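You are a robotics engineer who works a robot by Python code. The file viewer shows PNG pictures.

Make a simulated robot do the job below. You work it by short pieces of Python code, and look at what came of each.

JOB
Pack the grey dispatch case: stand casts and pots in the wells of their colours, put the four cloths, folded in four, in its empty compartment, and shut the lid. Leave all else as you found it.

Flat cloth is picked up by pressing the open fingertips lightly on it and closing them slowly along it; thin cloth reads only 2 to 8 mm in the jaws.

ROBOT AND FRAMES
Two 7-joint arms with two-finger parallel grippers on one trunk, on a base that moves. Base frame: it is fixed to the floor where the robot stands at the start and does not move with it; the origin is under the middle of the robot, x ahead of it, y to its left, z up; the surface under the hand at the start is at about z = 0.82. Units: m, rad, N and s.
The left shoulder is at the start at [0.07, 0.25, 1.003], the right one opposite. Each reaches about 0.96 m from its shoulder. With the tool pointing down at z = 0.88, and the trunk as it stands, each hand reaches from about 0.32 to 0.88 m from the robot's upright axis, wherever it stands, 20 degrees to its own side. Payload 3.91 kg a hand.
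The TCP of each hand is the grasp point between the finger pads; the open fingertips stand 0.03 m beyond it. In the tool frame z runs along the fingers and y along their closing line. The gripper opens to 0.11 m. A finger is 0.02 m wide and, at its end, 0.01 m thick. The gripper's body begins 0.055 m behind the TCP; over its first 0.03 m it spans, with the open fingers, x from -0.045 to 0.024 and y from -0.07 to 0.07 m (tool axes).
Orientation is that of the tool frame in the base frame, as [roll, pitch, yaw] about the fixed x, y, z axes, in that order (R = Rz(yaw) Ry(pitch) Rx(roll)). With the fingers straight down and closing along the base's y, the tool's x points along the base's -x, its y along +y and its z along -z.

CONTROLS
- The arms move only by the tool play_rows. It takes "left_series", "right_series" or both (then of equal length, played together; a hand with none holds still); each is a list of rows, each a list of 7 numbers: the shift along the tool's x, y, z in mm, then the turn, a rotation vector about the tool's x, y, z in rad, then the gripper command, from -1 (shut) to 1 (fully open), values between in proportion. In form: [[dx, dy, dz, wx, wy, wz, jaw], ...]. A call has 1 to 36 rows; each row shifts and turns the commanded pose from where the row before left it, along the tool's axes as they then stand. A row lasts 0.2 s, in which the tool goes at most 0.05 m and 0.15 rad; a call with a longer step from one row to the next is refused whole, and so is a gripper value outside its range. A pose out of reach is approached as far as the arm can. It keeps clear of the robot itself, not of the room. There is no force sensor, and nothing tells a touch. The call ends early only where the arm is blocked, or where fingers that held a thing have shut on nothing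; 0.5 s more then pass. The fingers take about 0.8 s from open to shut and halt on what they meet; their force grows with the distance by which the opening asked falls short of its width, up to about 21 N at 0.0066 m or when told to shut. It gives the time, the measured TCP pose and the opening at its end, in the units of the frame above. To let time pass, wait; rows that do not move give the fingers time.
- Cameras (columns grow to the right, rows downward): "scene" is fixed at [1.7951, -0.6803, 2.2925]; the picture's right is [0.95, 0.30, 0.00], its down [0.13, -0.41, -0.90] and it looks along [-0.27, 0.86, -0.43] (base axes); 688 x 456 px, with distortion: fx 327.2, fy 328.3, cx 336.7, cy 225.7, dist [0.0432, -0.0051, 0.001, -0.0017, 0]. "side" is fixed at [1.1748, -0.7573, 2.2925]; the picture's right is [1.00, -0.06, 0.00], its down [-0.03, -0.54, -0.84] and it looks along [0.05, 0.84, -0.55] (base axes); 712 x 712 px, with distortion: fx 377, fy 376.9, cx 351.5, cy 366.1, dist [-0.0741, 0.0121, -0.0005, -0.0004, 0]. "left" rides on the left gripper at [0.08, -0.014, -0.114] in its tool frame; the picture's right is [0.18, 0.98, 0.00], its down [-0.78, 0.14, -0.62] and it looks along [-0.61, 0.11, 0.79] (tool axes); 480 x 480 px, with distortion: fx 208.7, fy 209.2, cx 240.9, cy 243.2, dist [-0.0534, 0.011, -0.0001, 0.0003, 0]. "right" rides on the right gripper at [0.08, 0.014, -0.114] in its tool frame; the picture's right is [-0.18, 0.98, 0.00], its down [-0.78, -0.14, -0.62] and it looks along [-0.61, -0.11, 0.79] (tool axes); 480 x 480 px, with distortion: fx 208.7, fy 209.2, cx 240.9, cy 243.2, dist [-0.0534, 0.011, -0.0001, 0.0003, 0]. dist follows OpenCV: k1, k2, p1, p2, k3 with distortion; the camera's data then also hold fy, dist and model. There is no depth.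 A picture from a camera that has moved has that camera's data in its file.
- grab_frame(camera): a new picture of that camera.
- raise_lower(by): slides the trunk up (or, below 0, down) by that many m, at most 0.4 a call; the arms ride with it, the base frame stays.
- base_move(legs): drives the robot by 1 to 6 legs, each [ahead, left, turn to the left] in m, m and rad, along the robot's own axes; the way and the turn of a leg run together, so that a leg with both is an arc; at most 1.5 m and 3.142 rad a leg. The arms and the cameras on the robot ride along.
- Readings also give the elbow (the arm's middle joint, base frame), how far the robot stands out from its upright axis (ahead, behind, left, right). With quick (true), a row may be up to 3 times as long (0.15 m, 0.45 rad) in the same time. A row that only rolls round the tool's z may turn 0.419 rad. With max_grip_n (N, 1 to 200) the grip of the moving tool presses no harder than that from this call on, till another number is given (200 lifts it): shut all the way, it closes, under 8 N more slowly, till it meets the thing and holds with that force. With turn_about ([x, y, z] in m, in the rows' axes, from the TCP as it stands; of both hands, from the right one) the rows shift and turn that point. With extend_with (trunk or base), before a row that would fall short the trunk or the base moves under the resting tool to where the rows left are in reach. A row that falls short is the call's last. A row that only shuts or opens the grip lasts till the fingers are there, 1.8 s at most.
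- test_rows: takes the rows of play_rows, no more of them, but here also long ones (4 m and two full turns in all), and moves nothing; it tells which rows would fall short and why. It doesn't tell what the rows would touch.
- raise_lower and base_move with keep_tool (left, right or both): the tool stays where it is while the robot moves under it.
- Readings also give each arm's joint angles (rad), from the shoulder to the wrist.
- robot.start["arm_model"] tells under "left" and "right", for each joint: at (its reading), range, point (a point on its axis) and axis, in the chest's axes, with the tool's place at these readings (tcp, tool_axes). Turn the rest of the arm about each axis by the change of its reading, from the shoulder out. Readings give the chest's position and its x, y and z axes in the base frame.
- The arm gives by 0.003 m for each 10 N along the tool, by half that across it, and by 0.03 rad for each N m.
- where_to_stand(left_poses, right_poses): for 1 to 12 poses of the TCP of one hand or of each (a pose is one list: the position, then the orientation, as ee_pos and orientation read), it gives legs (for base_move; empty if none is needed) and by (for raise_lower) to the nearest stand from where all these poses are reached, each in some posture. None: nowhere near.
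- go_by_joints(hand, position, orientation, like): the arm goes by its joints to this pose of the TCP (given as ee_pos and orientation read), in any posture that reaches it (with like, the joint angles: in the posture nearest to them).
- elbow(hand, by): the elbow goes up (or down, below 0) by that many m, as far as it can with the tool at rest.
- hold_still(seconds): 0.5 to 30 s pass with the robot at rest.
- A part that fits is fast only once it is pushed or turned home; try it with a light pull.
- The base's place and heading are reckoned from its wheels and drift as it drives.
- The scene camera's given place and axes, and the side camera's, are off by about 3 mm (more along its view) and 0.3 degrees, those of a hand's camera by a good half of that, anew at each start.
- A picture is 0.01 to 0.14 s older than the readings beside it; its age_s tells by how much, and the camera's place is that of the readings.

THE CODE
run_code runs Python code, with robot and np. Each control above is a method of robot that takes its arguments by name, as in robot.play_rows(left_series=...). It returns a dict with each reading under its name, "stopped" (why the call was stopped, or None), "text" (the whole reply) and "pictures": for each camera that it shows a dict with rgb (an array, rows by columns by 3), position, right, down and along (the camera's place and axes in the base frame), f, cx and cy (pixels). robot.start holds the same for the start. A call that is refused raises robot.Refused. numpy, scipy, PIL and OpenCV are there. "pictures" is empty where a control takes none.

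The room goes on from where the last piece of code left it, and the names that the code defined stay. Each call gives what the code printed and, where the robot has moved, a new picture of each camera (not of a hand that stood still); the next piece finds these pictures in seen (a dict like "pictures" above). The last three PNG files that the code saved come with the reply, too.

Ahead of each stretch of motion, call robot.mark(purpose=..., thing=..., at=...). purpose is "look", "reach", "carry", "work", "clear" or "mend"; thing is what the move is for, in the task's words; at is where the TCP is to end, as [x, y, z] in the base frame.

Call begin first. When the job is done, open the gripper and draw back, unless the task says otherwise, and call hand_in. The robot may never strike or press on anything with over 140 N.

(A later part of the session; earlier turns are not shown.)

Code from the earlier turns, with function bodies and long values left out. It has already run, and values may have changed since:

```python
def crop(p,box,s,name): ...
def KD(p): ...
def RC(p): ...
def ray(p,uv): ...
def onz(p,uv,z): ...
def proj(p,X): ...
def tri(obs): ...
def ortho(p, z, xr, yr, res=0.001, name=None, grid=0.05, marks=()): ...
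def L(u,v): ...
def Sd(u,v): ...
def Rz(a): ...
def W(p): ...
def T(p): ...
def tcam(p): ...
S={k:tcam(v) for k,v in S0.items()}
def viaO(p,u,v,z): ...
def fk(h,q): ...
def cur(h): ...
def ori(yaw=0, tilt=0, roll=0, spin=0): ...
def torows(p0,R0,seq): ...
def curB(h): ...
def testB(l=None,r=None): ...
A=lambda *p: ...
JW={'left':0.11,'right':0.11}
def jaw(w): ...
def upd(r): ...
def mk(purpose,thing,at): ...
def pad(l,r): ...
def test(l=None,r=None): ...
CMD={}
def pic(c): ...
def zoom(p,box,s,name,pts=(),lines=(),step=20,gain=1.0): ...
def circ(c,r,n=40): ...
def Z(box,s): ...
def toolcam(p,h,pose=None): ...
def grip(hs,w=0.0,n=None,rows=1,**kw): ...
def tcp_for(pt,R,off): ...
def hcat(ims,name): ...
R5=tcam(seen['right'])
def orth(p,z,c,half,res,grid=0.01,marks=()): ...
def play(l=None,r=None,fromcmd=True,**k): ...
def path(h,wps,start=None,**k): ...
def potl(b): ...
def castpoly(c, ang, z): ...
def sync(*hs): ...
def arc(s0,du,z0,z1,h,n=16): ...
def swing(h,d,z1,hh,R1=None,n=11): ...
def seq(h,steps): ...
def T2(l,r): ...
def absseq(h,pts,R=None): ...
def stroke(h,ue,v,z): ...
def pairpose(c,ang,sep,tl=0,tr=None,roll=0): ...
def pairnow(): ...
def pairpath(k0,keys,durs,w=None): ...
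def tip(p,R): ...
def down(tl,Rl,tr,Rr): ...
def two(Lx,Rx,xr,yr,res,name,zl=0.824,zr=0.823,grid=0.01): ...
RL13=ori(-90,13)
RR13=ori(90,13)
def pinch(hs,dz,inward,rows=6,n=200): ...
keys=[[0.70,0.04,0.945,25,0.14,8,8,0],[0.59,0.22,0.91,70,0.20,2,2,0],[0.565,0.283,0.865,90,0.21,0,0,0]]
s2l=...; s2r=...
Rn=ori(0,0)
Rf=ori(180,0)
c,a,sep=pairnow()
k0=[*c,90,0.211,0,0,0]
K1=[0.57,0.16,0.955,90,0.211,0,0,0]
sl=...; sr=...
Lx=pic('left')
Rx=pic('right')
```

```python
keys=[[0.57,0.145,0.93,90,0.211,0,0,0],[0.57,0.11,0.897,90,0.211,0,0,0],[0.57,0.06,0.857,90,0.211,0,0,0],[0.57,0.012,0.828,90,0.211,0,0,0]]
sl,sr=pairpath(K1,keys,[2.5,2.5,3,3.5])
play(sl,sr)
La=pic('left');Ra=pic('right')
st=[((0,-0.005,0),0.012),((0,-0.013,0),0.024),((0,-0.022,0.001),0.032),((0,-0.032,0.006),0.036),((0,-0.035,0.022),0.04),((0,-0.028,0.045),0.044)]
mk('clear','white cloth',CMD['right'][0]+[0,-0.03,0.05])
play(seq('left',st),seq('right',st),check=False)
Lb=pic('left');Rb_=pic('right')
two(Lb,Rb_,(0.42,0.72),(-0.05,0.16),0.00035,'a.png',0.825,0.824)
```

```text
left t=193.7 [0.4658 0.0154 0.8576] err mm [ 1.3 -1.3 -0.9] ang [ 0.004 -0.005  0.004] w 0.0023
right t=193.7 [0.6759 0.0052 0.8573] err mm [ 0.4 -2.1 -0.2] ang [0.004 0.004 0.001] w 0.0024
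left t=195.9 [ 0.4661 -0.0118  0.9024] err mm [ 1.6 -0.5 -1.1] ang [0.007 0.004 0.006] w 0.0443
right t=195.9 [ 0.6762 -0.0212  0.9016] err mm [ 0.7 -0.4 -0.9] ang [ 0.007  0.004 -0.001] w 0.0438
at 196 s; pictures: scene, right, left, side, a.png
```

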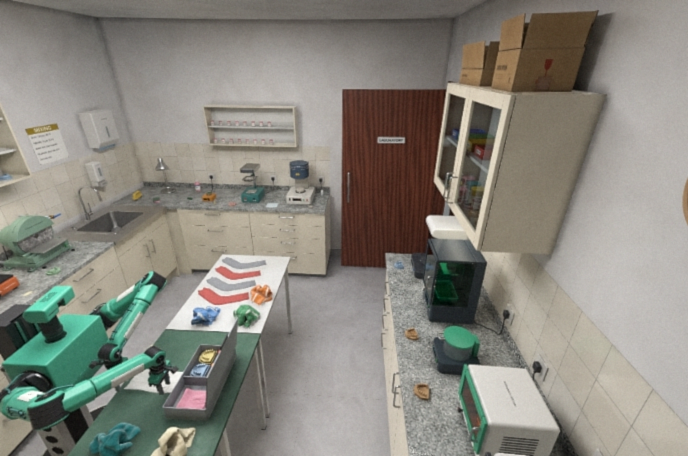

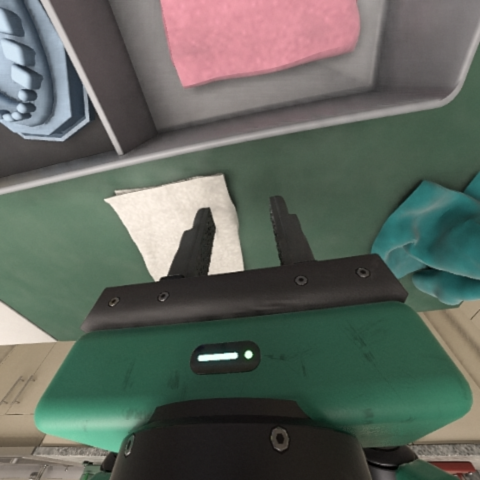

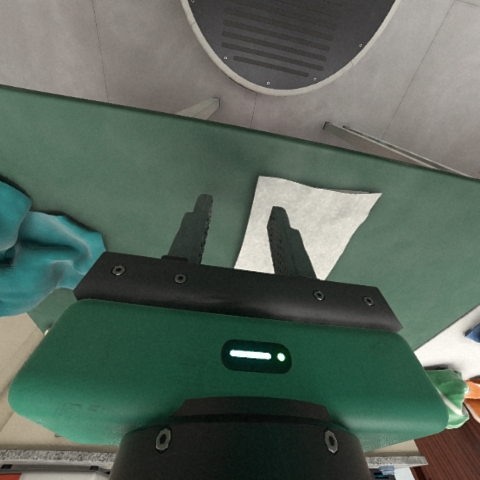

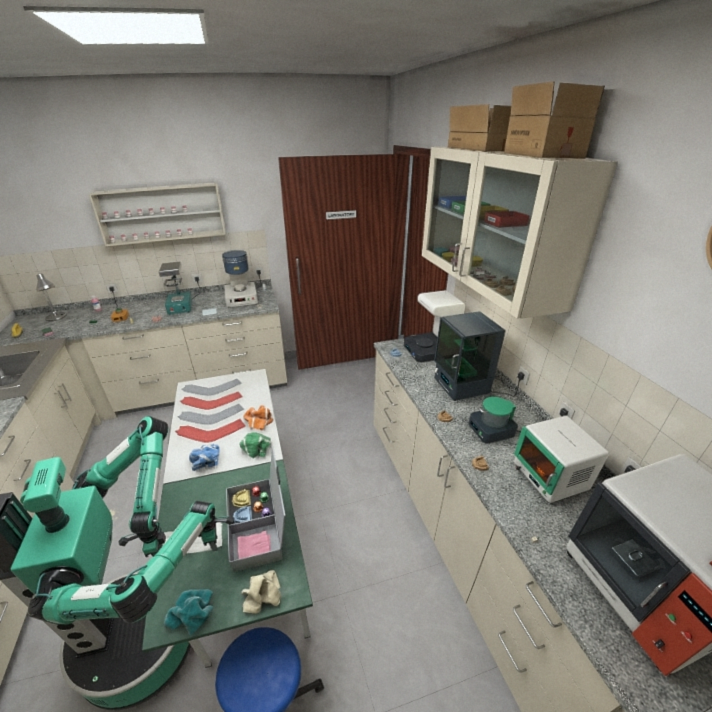

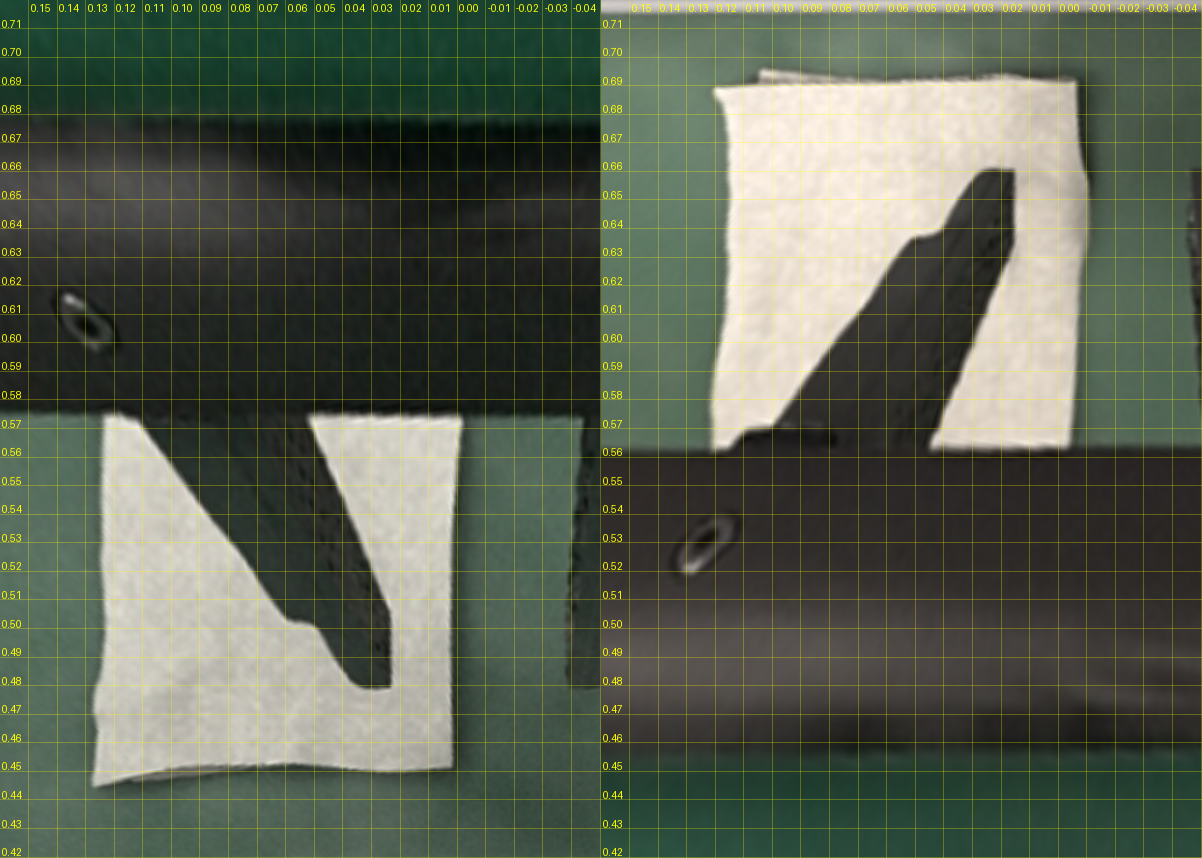

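```python
def tomid(u,v,thing,sep=0.084,wopen=0.08):
    sync('left','right')
    c,a,s0=pairnow(); w0=JW['left']
    keys=[[u,(c[1]+v)/2,0.885,45,0.16,7,7,0],[u,v,0.852,0,sep,13,13,0]]
    sl,sr=pairpath([*c,a,s0,0,0,0],keys,[6.5,6.5],w=wopen)
    for i in range(len(sl)):
        w_=w0+(wopen-w0)*min(1,(i+1)/8); sl[i]=(*sl[i][:2],w_); sr[i]=(*sr[i][:2],w_)
    mk('reach',thing,sr[-1][0])
    play(sl,sr); sync('left','right')
tomid(0.571,0.056,'white cloth')
Lx=pic('left');Rx=pic('right')
two(Lx,Rx,(0.43,0.71),(-0.03,0.15),0.00035,'b.png',0.825,0.824)
```

```text
left t=199.8 [0.5707 0.1049 0.882 ] err mm [-0.1  0.3  0.4] ang [-0.003 -0.     0.   ] w 0.0803
right t=199.8 [0.5706 0.0066 0.8799] err mm [-0.2 -0.5 -0.9] ang [ 0.    -0.     0.006] w 0.0798
at 200 s; pictures: scene, right, left, side, b.png
```

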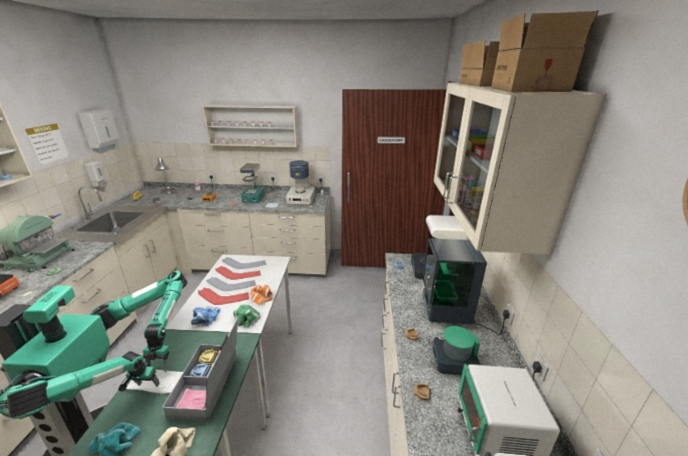

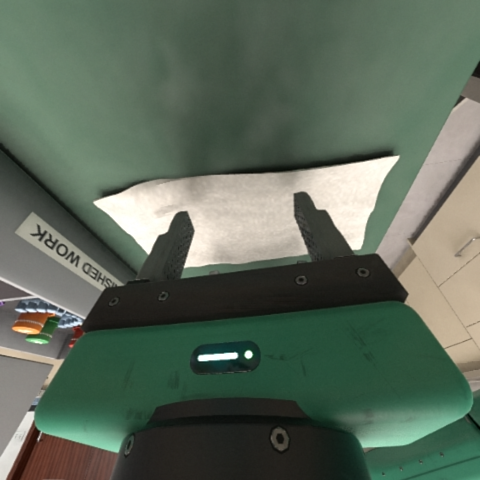

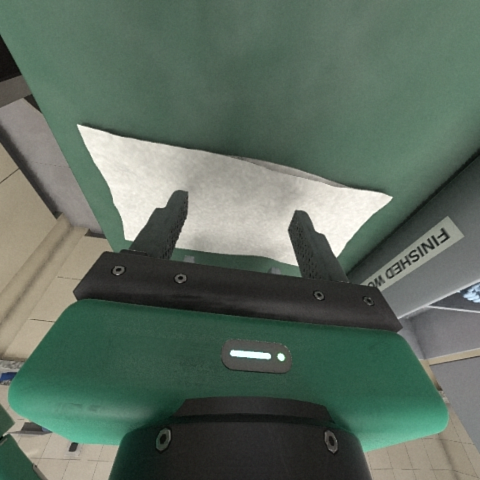

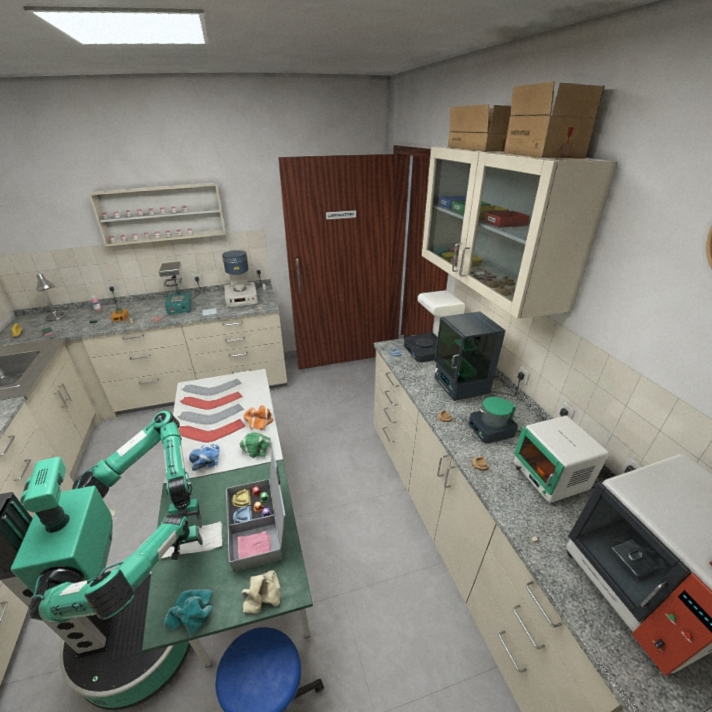

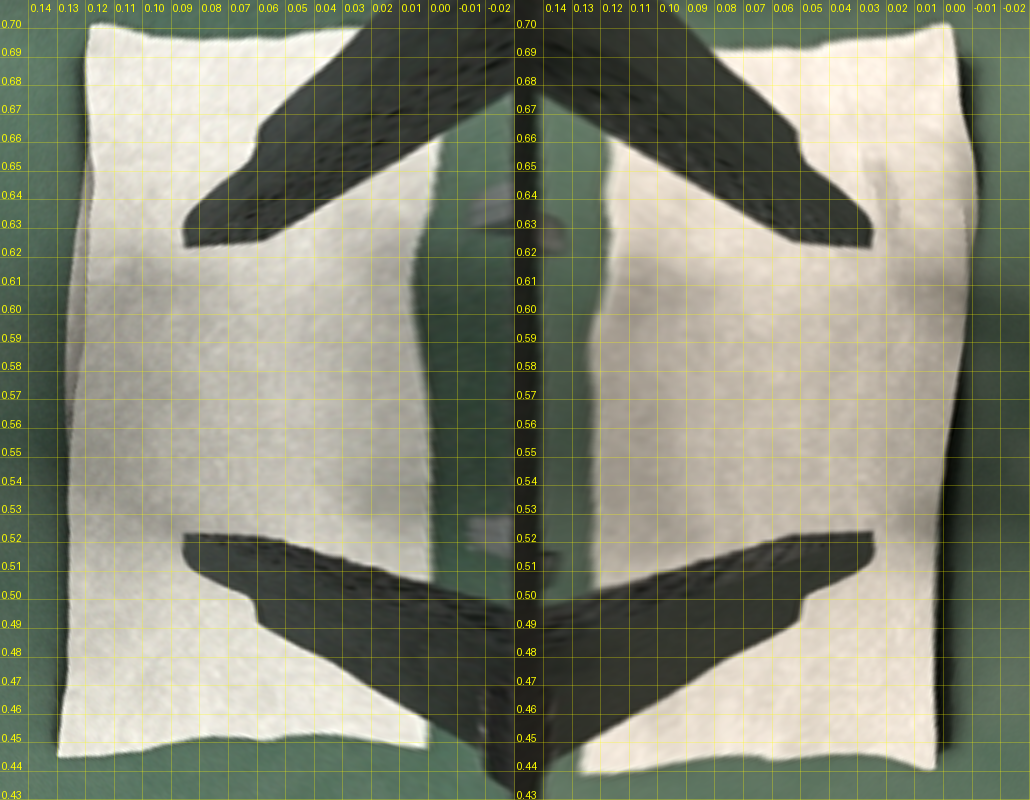

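```python
mk('work','white cloth',tip([0.570,0.018,0.823],RR13))
down([0.5725,0.102,0.8230],RL13,[0.570,0.018,0.8221],RR13)
pinch(['left','right'],{'left':-0.0013,'right':-0.0008},{'left':[0,0,0],'right':[0,0,0]},rows=5)
La=pic('left');Ra=pic('right')
c,a,sep=pairnow()
k0=[*c,0,sep,13,13,0]
sl,sr=pairpath(k0,[[c[0],c[1],0.826,0,sep,13,13,0],[c[0],c[1],0.88,0,sep,13,13,0]],[2,3.5])
mk('carry','white cloth',tip([0.80,-0.09,0.845],RR13))
play(sl,sr)
Lx=pic('left');Rx=pic('right')
hcat([zoom(La,(130,150,370,280),3,None,gain=1.1),zoom(Ra,(120,150,360,280),3,None,gain=1.1)],'a.png')
hcat([zoom(Lx,(150,120,350,260),3.5,None,gain=1.1),zoom(Rx,(140,120,340,260),3.5,None,gain=1.1)],'b.png')
```

```text
left t=201.1 [0.5724 0.1089 0.8523] err mm [-0.1  0.2  0.1] ang [-0.003 -0.002  0.001] w 0.0803
right t=201.1 [0.5698 0.011  0.8527] err mm [-0.2 -0.3  1.4] ang [ 0.     0.002 -0.002] w 0.0798
left t=209.0 [0.5722 0.108  0.8521] err mm [-0.3 -0.8  1.2] ang [ 0.002 -0.006  0.002] w 0.0055
right t=209.0 [0.5703 0.0113 0.8523] err mm [0.3 0.  1.8] ang [ 0.002 -0.002 -0.002] w 0.0078
left t=210.6 [0.5724 0.1077 0.9094] err mm [-0.1 -1.  -0. ] ang [ 0.002 -0.005  0.003] w 0.0053
right t=210.6 [0.5695 0.0117 0.9097] err mm [-0.5  0.4  0.7] ang [ 0.     0.    -0.003] w 0.0041
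at 211 s; pictures: scene, right, left, side, a.png, b.png
```

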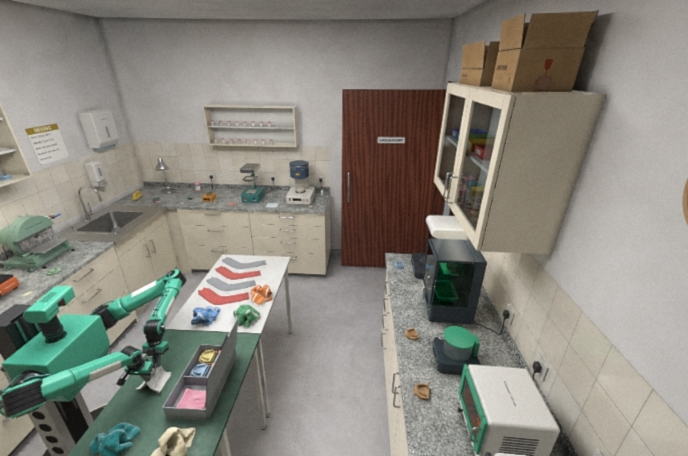

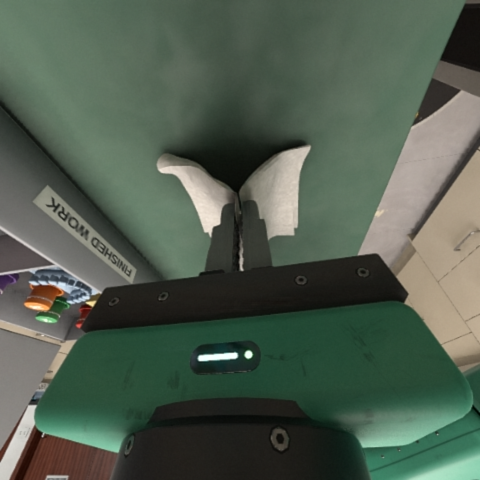

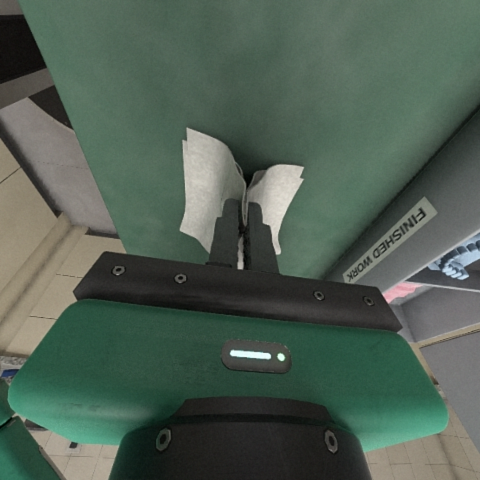

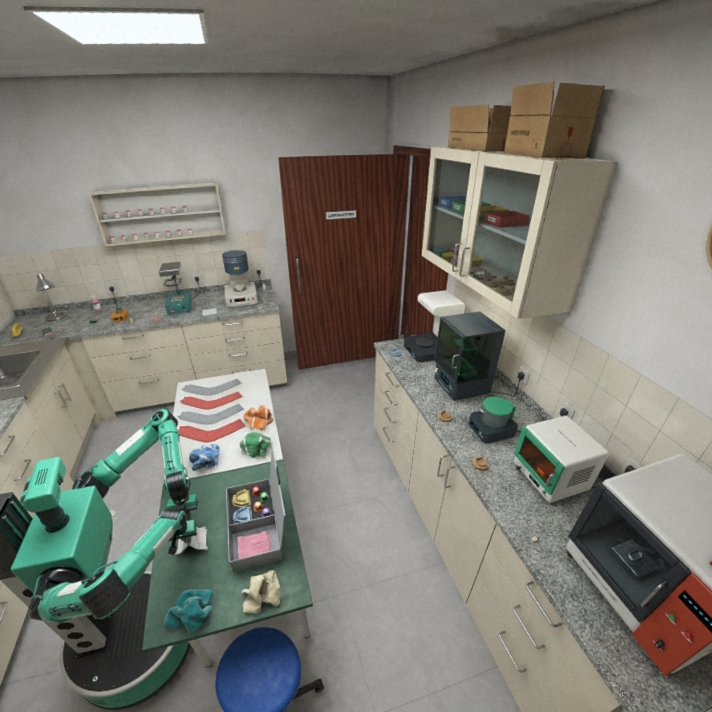

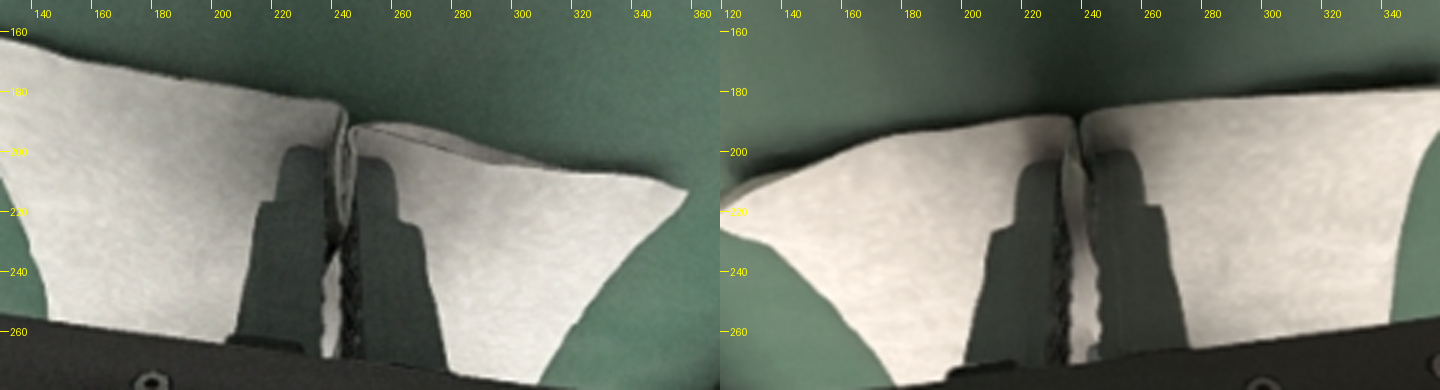

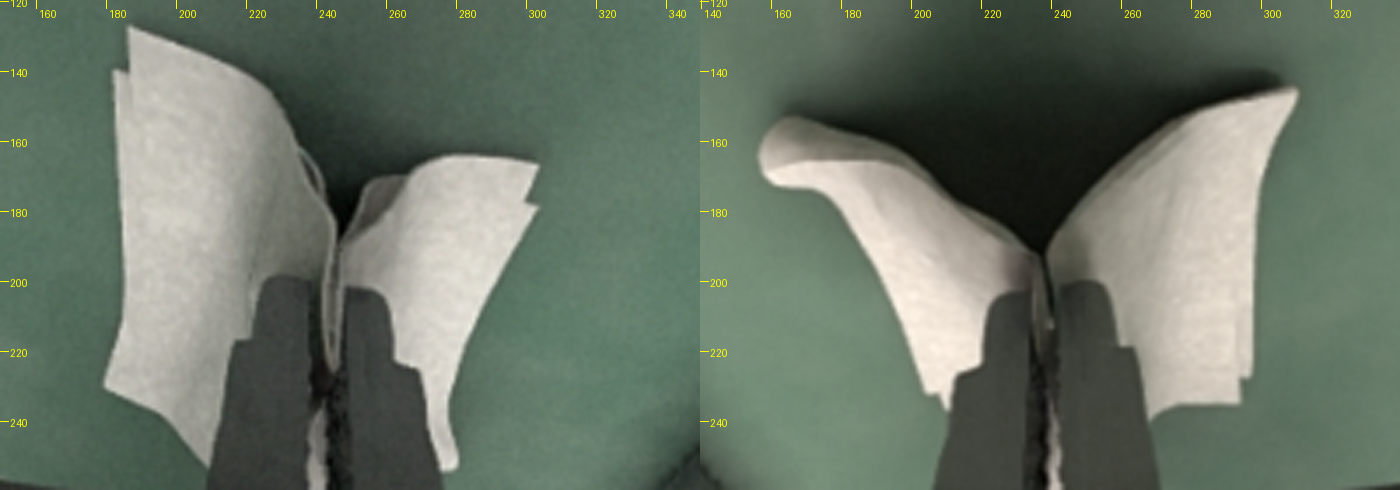

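```python
def intocase(dz,vc=-0.040,du=0.0):
    c,a,sep=pairnow()
    k0=[*c,0,sep,13,13,0]
    f=lambda u,z,roll: [u+du,vc,z+dz,0,sep,13,13,roll]
    keys=[[c[0]+0.03,c[1]+(vc-c[1])*0.2,0.975,0,sep,13,13,0],[0.71,vc+0.1*(c[1]-vc),1.02,0,sep,13,13,5],[0.83,vc,1.003,0,sep,13,13,14],f(0.890,0.940,22)]
    sl,sr=pairpath(k0,keys,[3.5,4,4,5]); play(sl,sr)
    return keys[-1],f
K1,fk_=intocase(0.009)
Lx=pic('left');Rx=pic('right')
hcat([zoom(Lx,(110,90,350,260),3,None,gain=1.2),zoom(Rx,(130,90,370,260),3,None,gain=1.2)],'a.png')
```

```text
left t=215.1 [0.8801 0.0075 0.9768] err mm [-0.2 -1.3  0.5] ang [ 0.004  0.004 -0.004] w 0.0052
right t=215.1 [ 0.8771 -0.0895  0.9776] err mm [-0.7 -0.7  1.7] ang [-0.001 -0.003 -0.003] w 0.0041
at 216 s; pictures: scene, right, left, side, a.png
```

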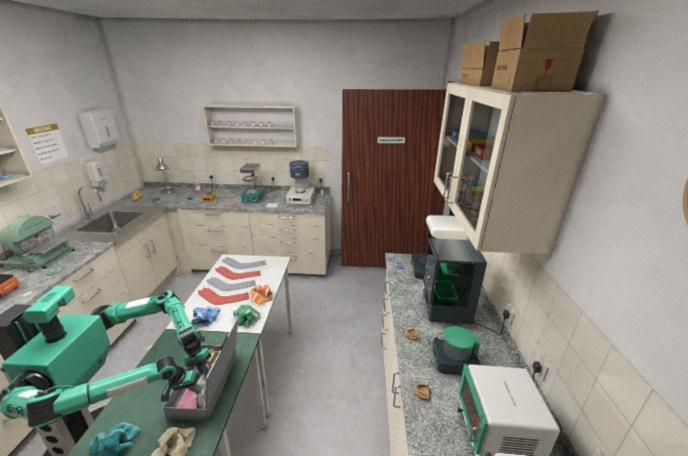

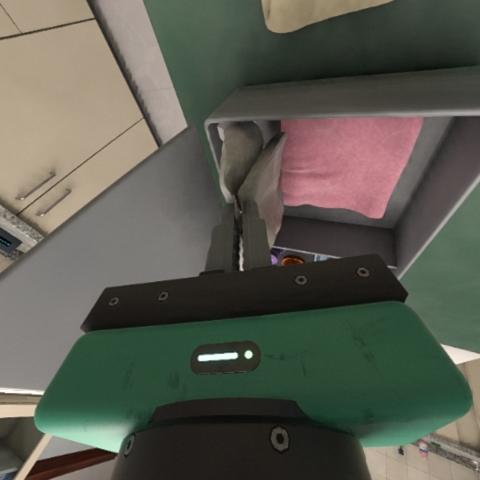

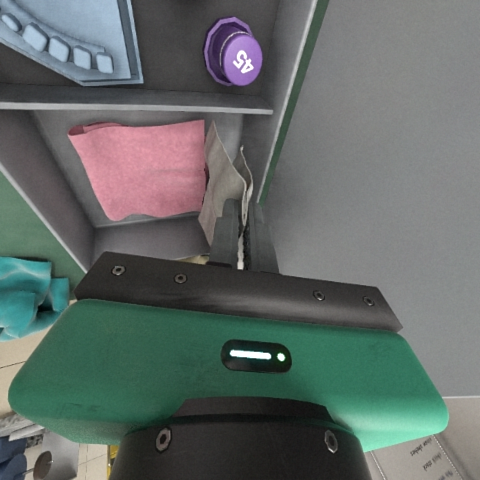

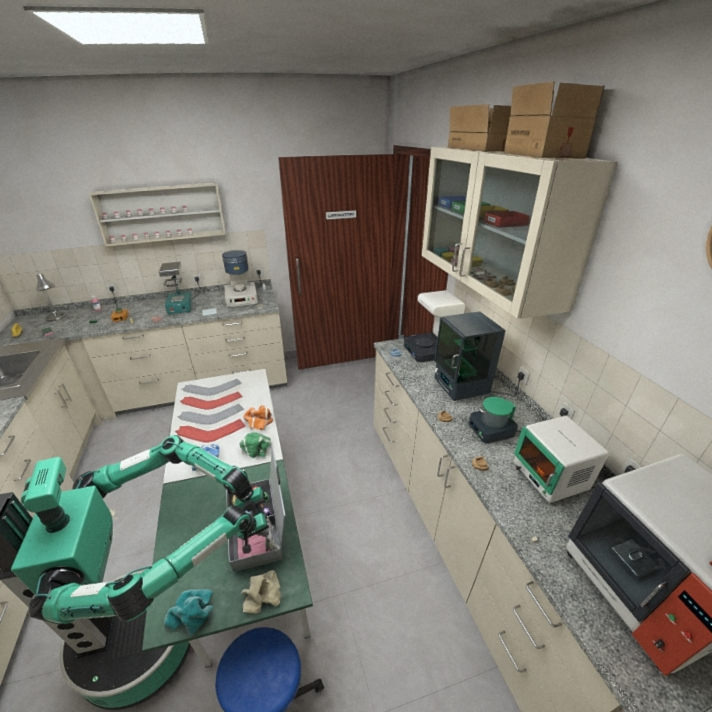

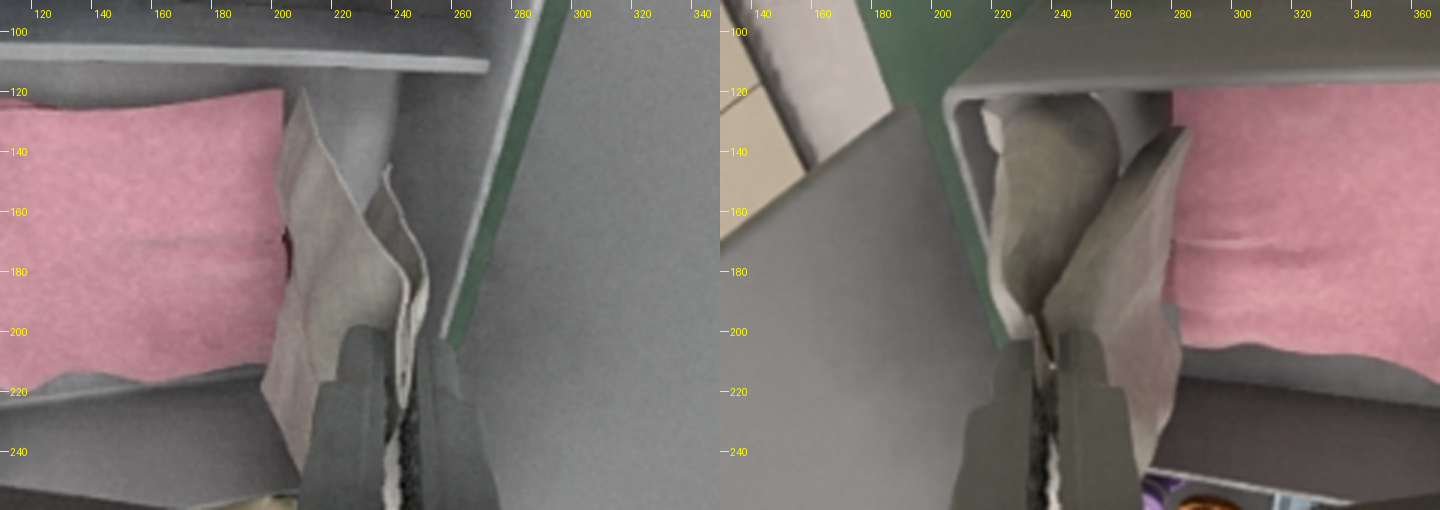

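```python
def laycase(K1,f,thing,zend=0.838):
    lay=[f(0.888,0.925,28),f(0.874,0.907,28),f(0.848,0.883,23),f(0.825,0.859,15),f(0.805,zend+0.002,4)]
    sl,sr=pairpath(K1,lay,[2,1.5,2,2,3]); play(sl,sr)
def release(thing):
    st=[((-0.004,0,0),0.012),((-0.011,0,0),0.022),((-0.019,0,0.001),0.027),((-0.026,0,0.006),0.027),((-0.028,0,0.022),0.027),((-0.028,0,0.05),0.027),((-0.026,0,0.08),0.027),((-0.024,0,0.095),0.027)]
    mk('clear',thing,CMD['right'][0]+[-0.024,0,0.095])
    play(seq('left',st),seq('right',st),check=False)
laycase(K1,fk_,'white cloth')
release('white cloth')
Lx=pic('left');Rx=pic('right')
hcat([zoom(Lx,(190,80,410,260),3.2,None,gain=1.1),zoom(Rx,(70,80,290,260),3.2,None,gain=1.1)],'b.png')
two(Lx,Rx,(0.72,0.96),(-0.16,0.06),0.00035,'c.png',0.842,0.842)
```

```text
left t=218.4 [0.8033 0.0076 0.8785] err mm [-0.9 -1.1  0.1] ang [ 0.003 -0.002 -0.002] w 0.0052
right t=218.4 [ 0.8013 -0.0888  0.8804] err mm [-0.4 -0.1  2.4] ang [-0.006 -0.001 -0.004] w 0.0041
left t=220.5 [0.7796 0.0077 0.9733] err mm [-0.6 -1.1 -0.1] ang [ 0.003  0.002 -0.001] w 0.0273
right t=220.5 [ 0.7775 -0.089   0.9744] err mm [-0.2 -0.3  1.4] ang [-0.004 -0.    -0.003] w 0.0269
at 220 s; pictures: scene, right, left, side, b.png, c.png
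```

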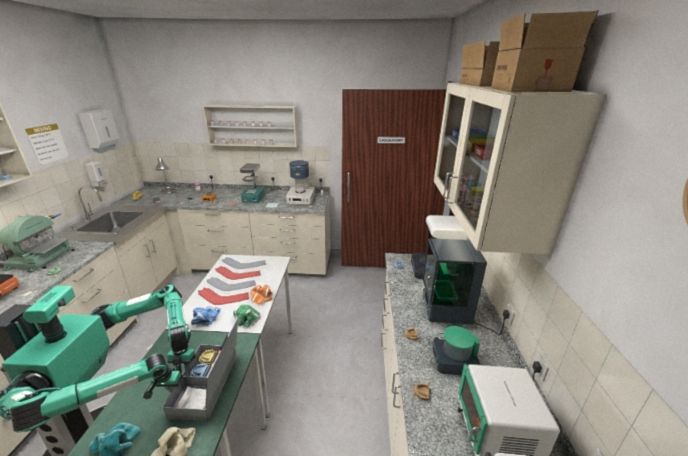

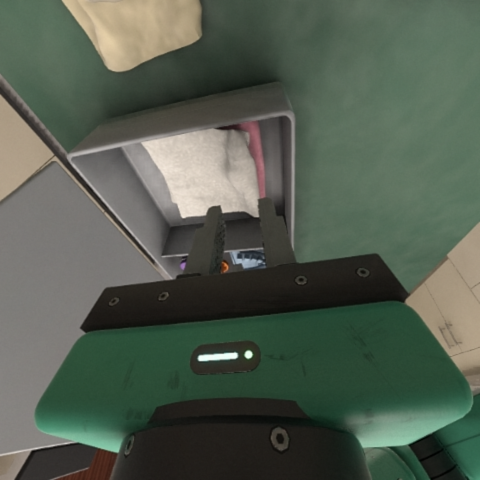

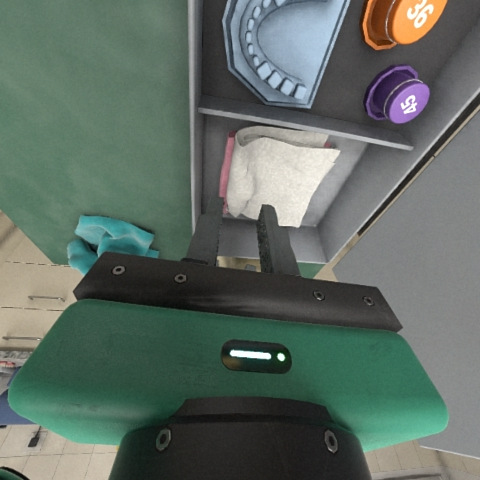

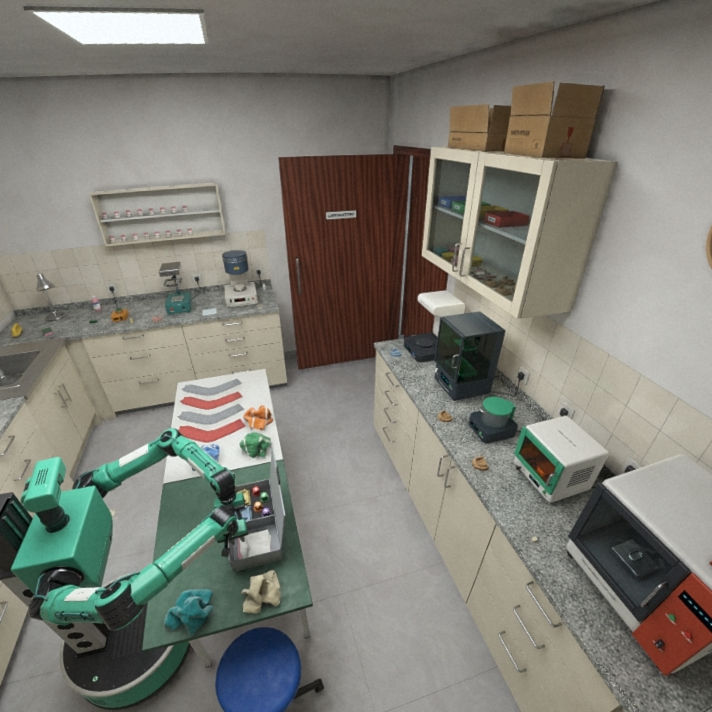

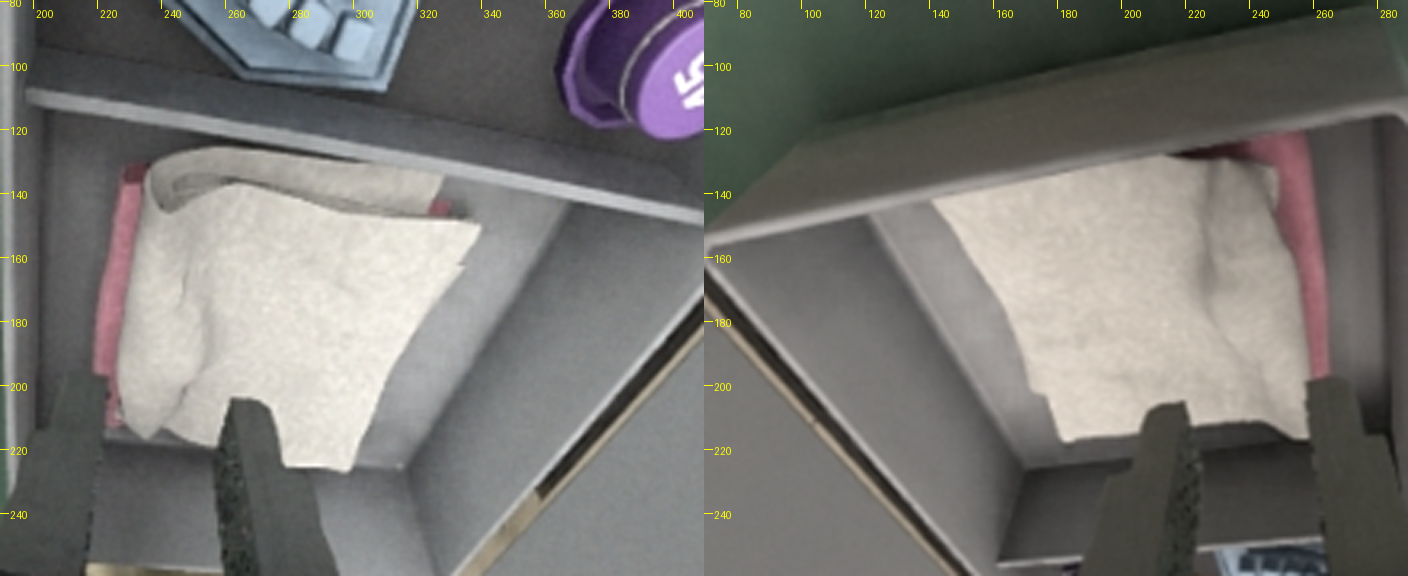

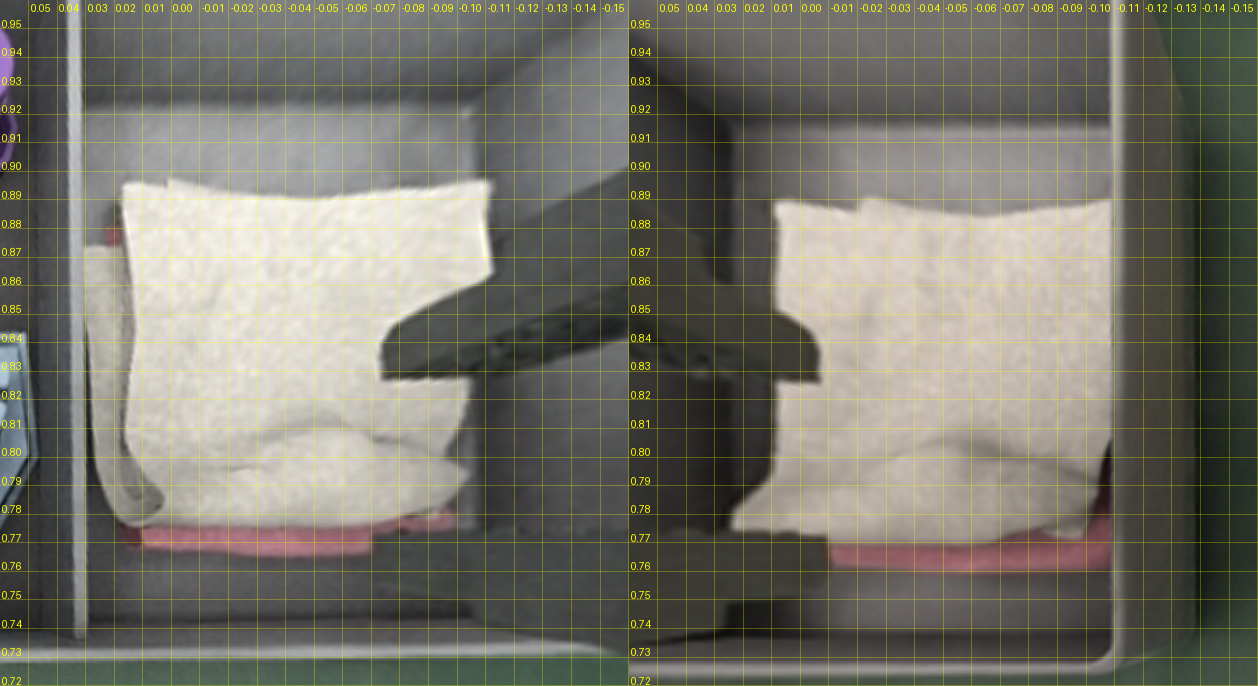

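```python
ARCH={}
def keep(name):
    for k,v in seen.items(): ARCH[name+'_'+k]=tcam(v)
keep('afterwhite')
hcat([zoom(R5,(0,0,240,250),3,None,gain=1.4),zoom(S['right'],(205,145,295,230),8,None,gain=1.3)],'a.png')
Sx=tcam(seen['side']);Sc=tcam(seen['scene'])
hcat([zoom(Sx,(155,575,225,640),10,None,gain=1.3),zoom(Sc,(80,410,150,456),10,None,gain=1.3)],'b.png')
ortho(S['right'],0.83,(0.48,0.70),(-0.36,-0.14),0.0003,'c.png',0.01)
```

```text
at 220 s; pictures: a.png, b.png, c.png
```

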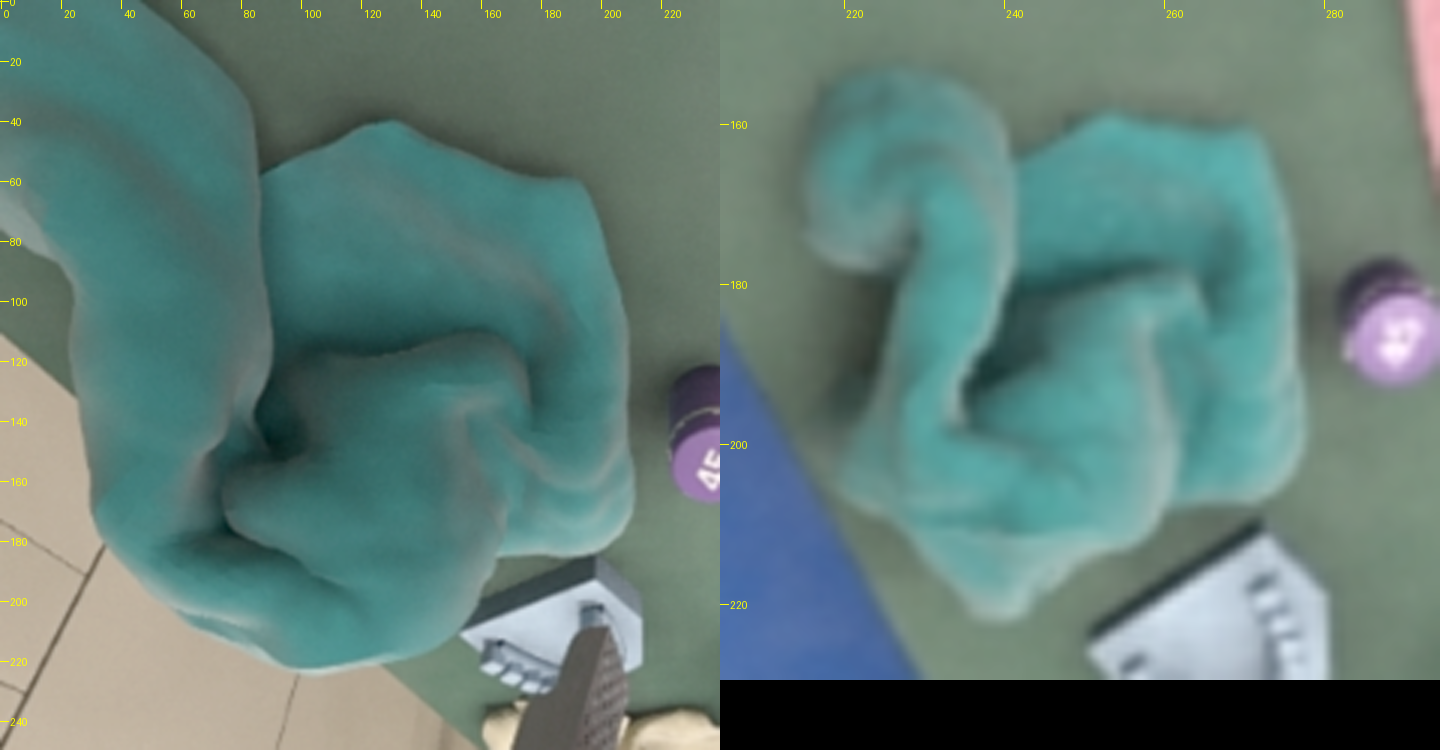

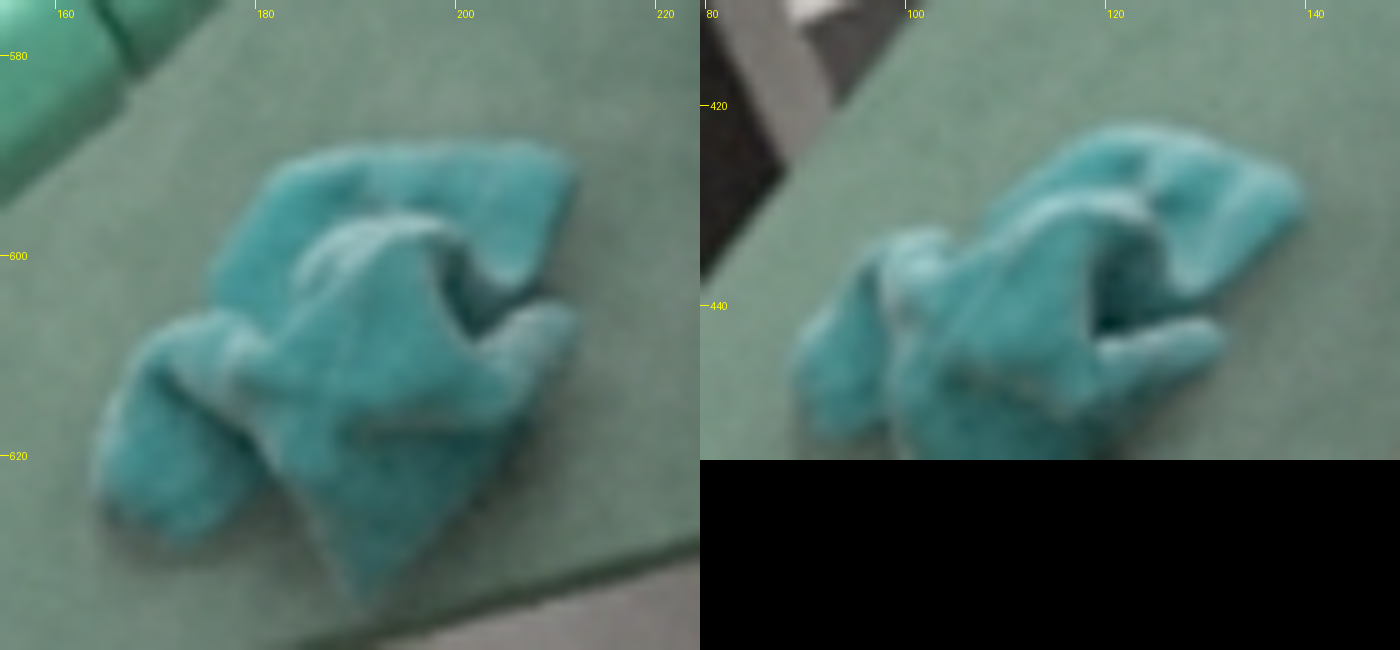

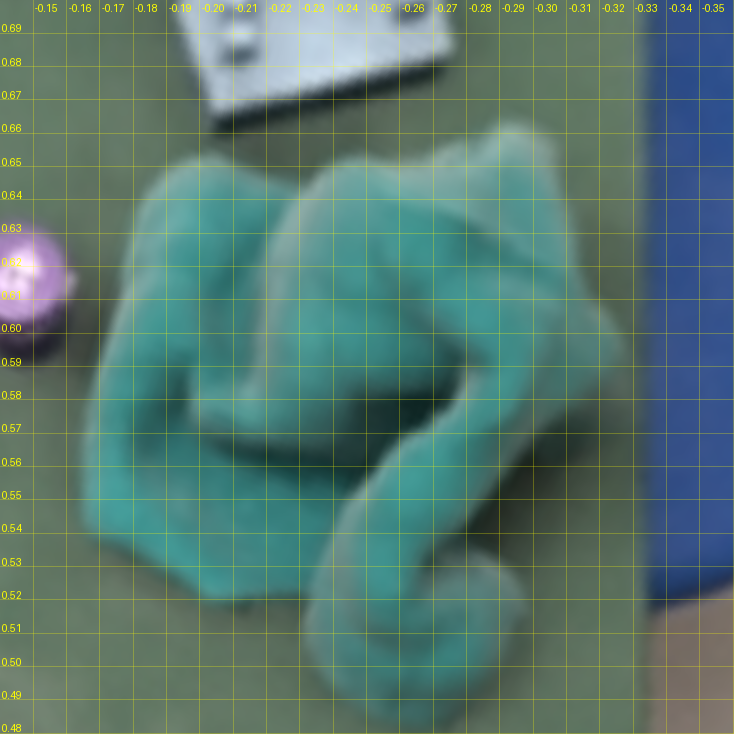

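```python
sync('left','right')
sr=path('right',[(np.array([0.70,-0.16,0.985]),ori(90,8),0.04),(np.array([0.535,-0.255,0.95]),ori(90,0),0.06)])
sl=path('left',[(np.array([0.72,0.09,1.01]),ori(-90,22),0.04),(np.array([0.58,0.21,1.08]),ori(-90,50),0.07)])
mk('reach','teal cloth',sr[-1][0])
play(sl,sr); sync('left','right')
Rx=pic('right'); ARCH['tealhov']=Rx
zoom(Rx,(60,60,340,280),5,'a.png',gain=1.5)
```

```text
left t=223.0 [0.5793 0.2114 1.0784] err mm [-0.7  1.4 -1.6] ang [-0.007 -0.005 -0.002] w 0.0683
right t=223.0 [ 0.535  -0.2554  0.949 ] err mm [ 0.  -0.4 -1. ] ang [ 0.003 -0.002  0.003] w 0.059
at 223 s; pictures: scene, right, left, side, a.png
```

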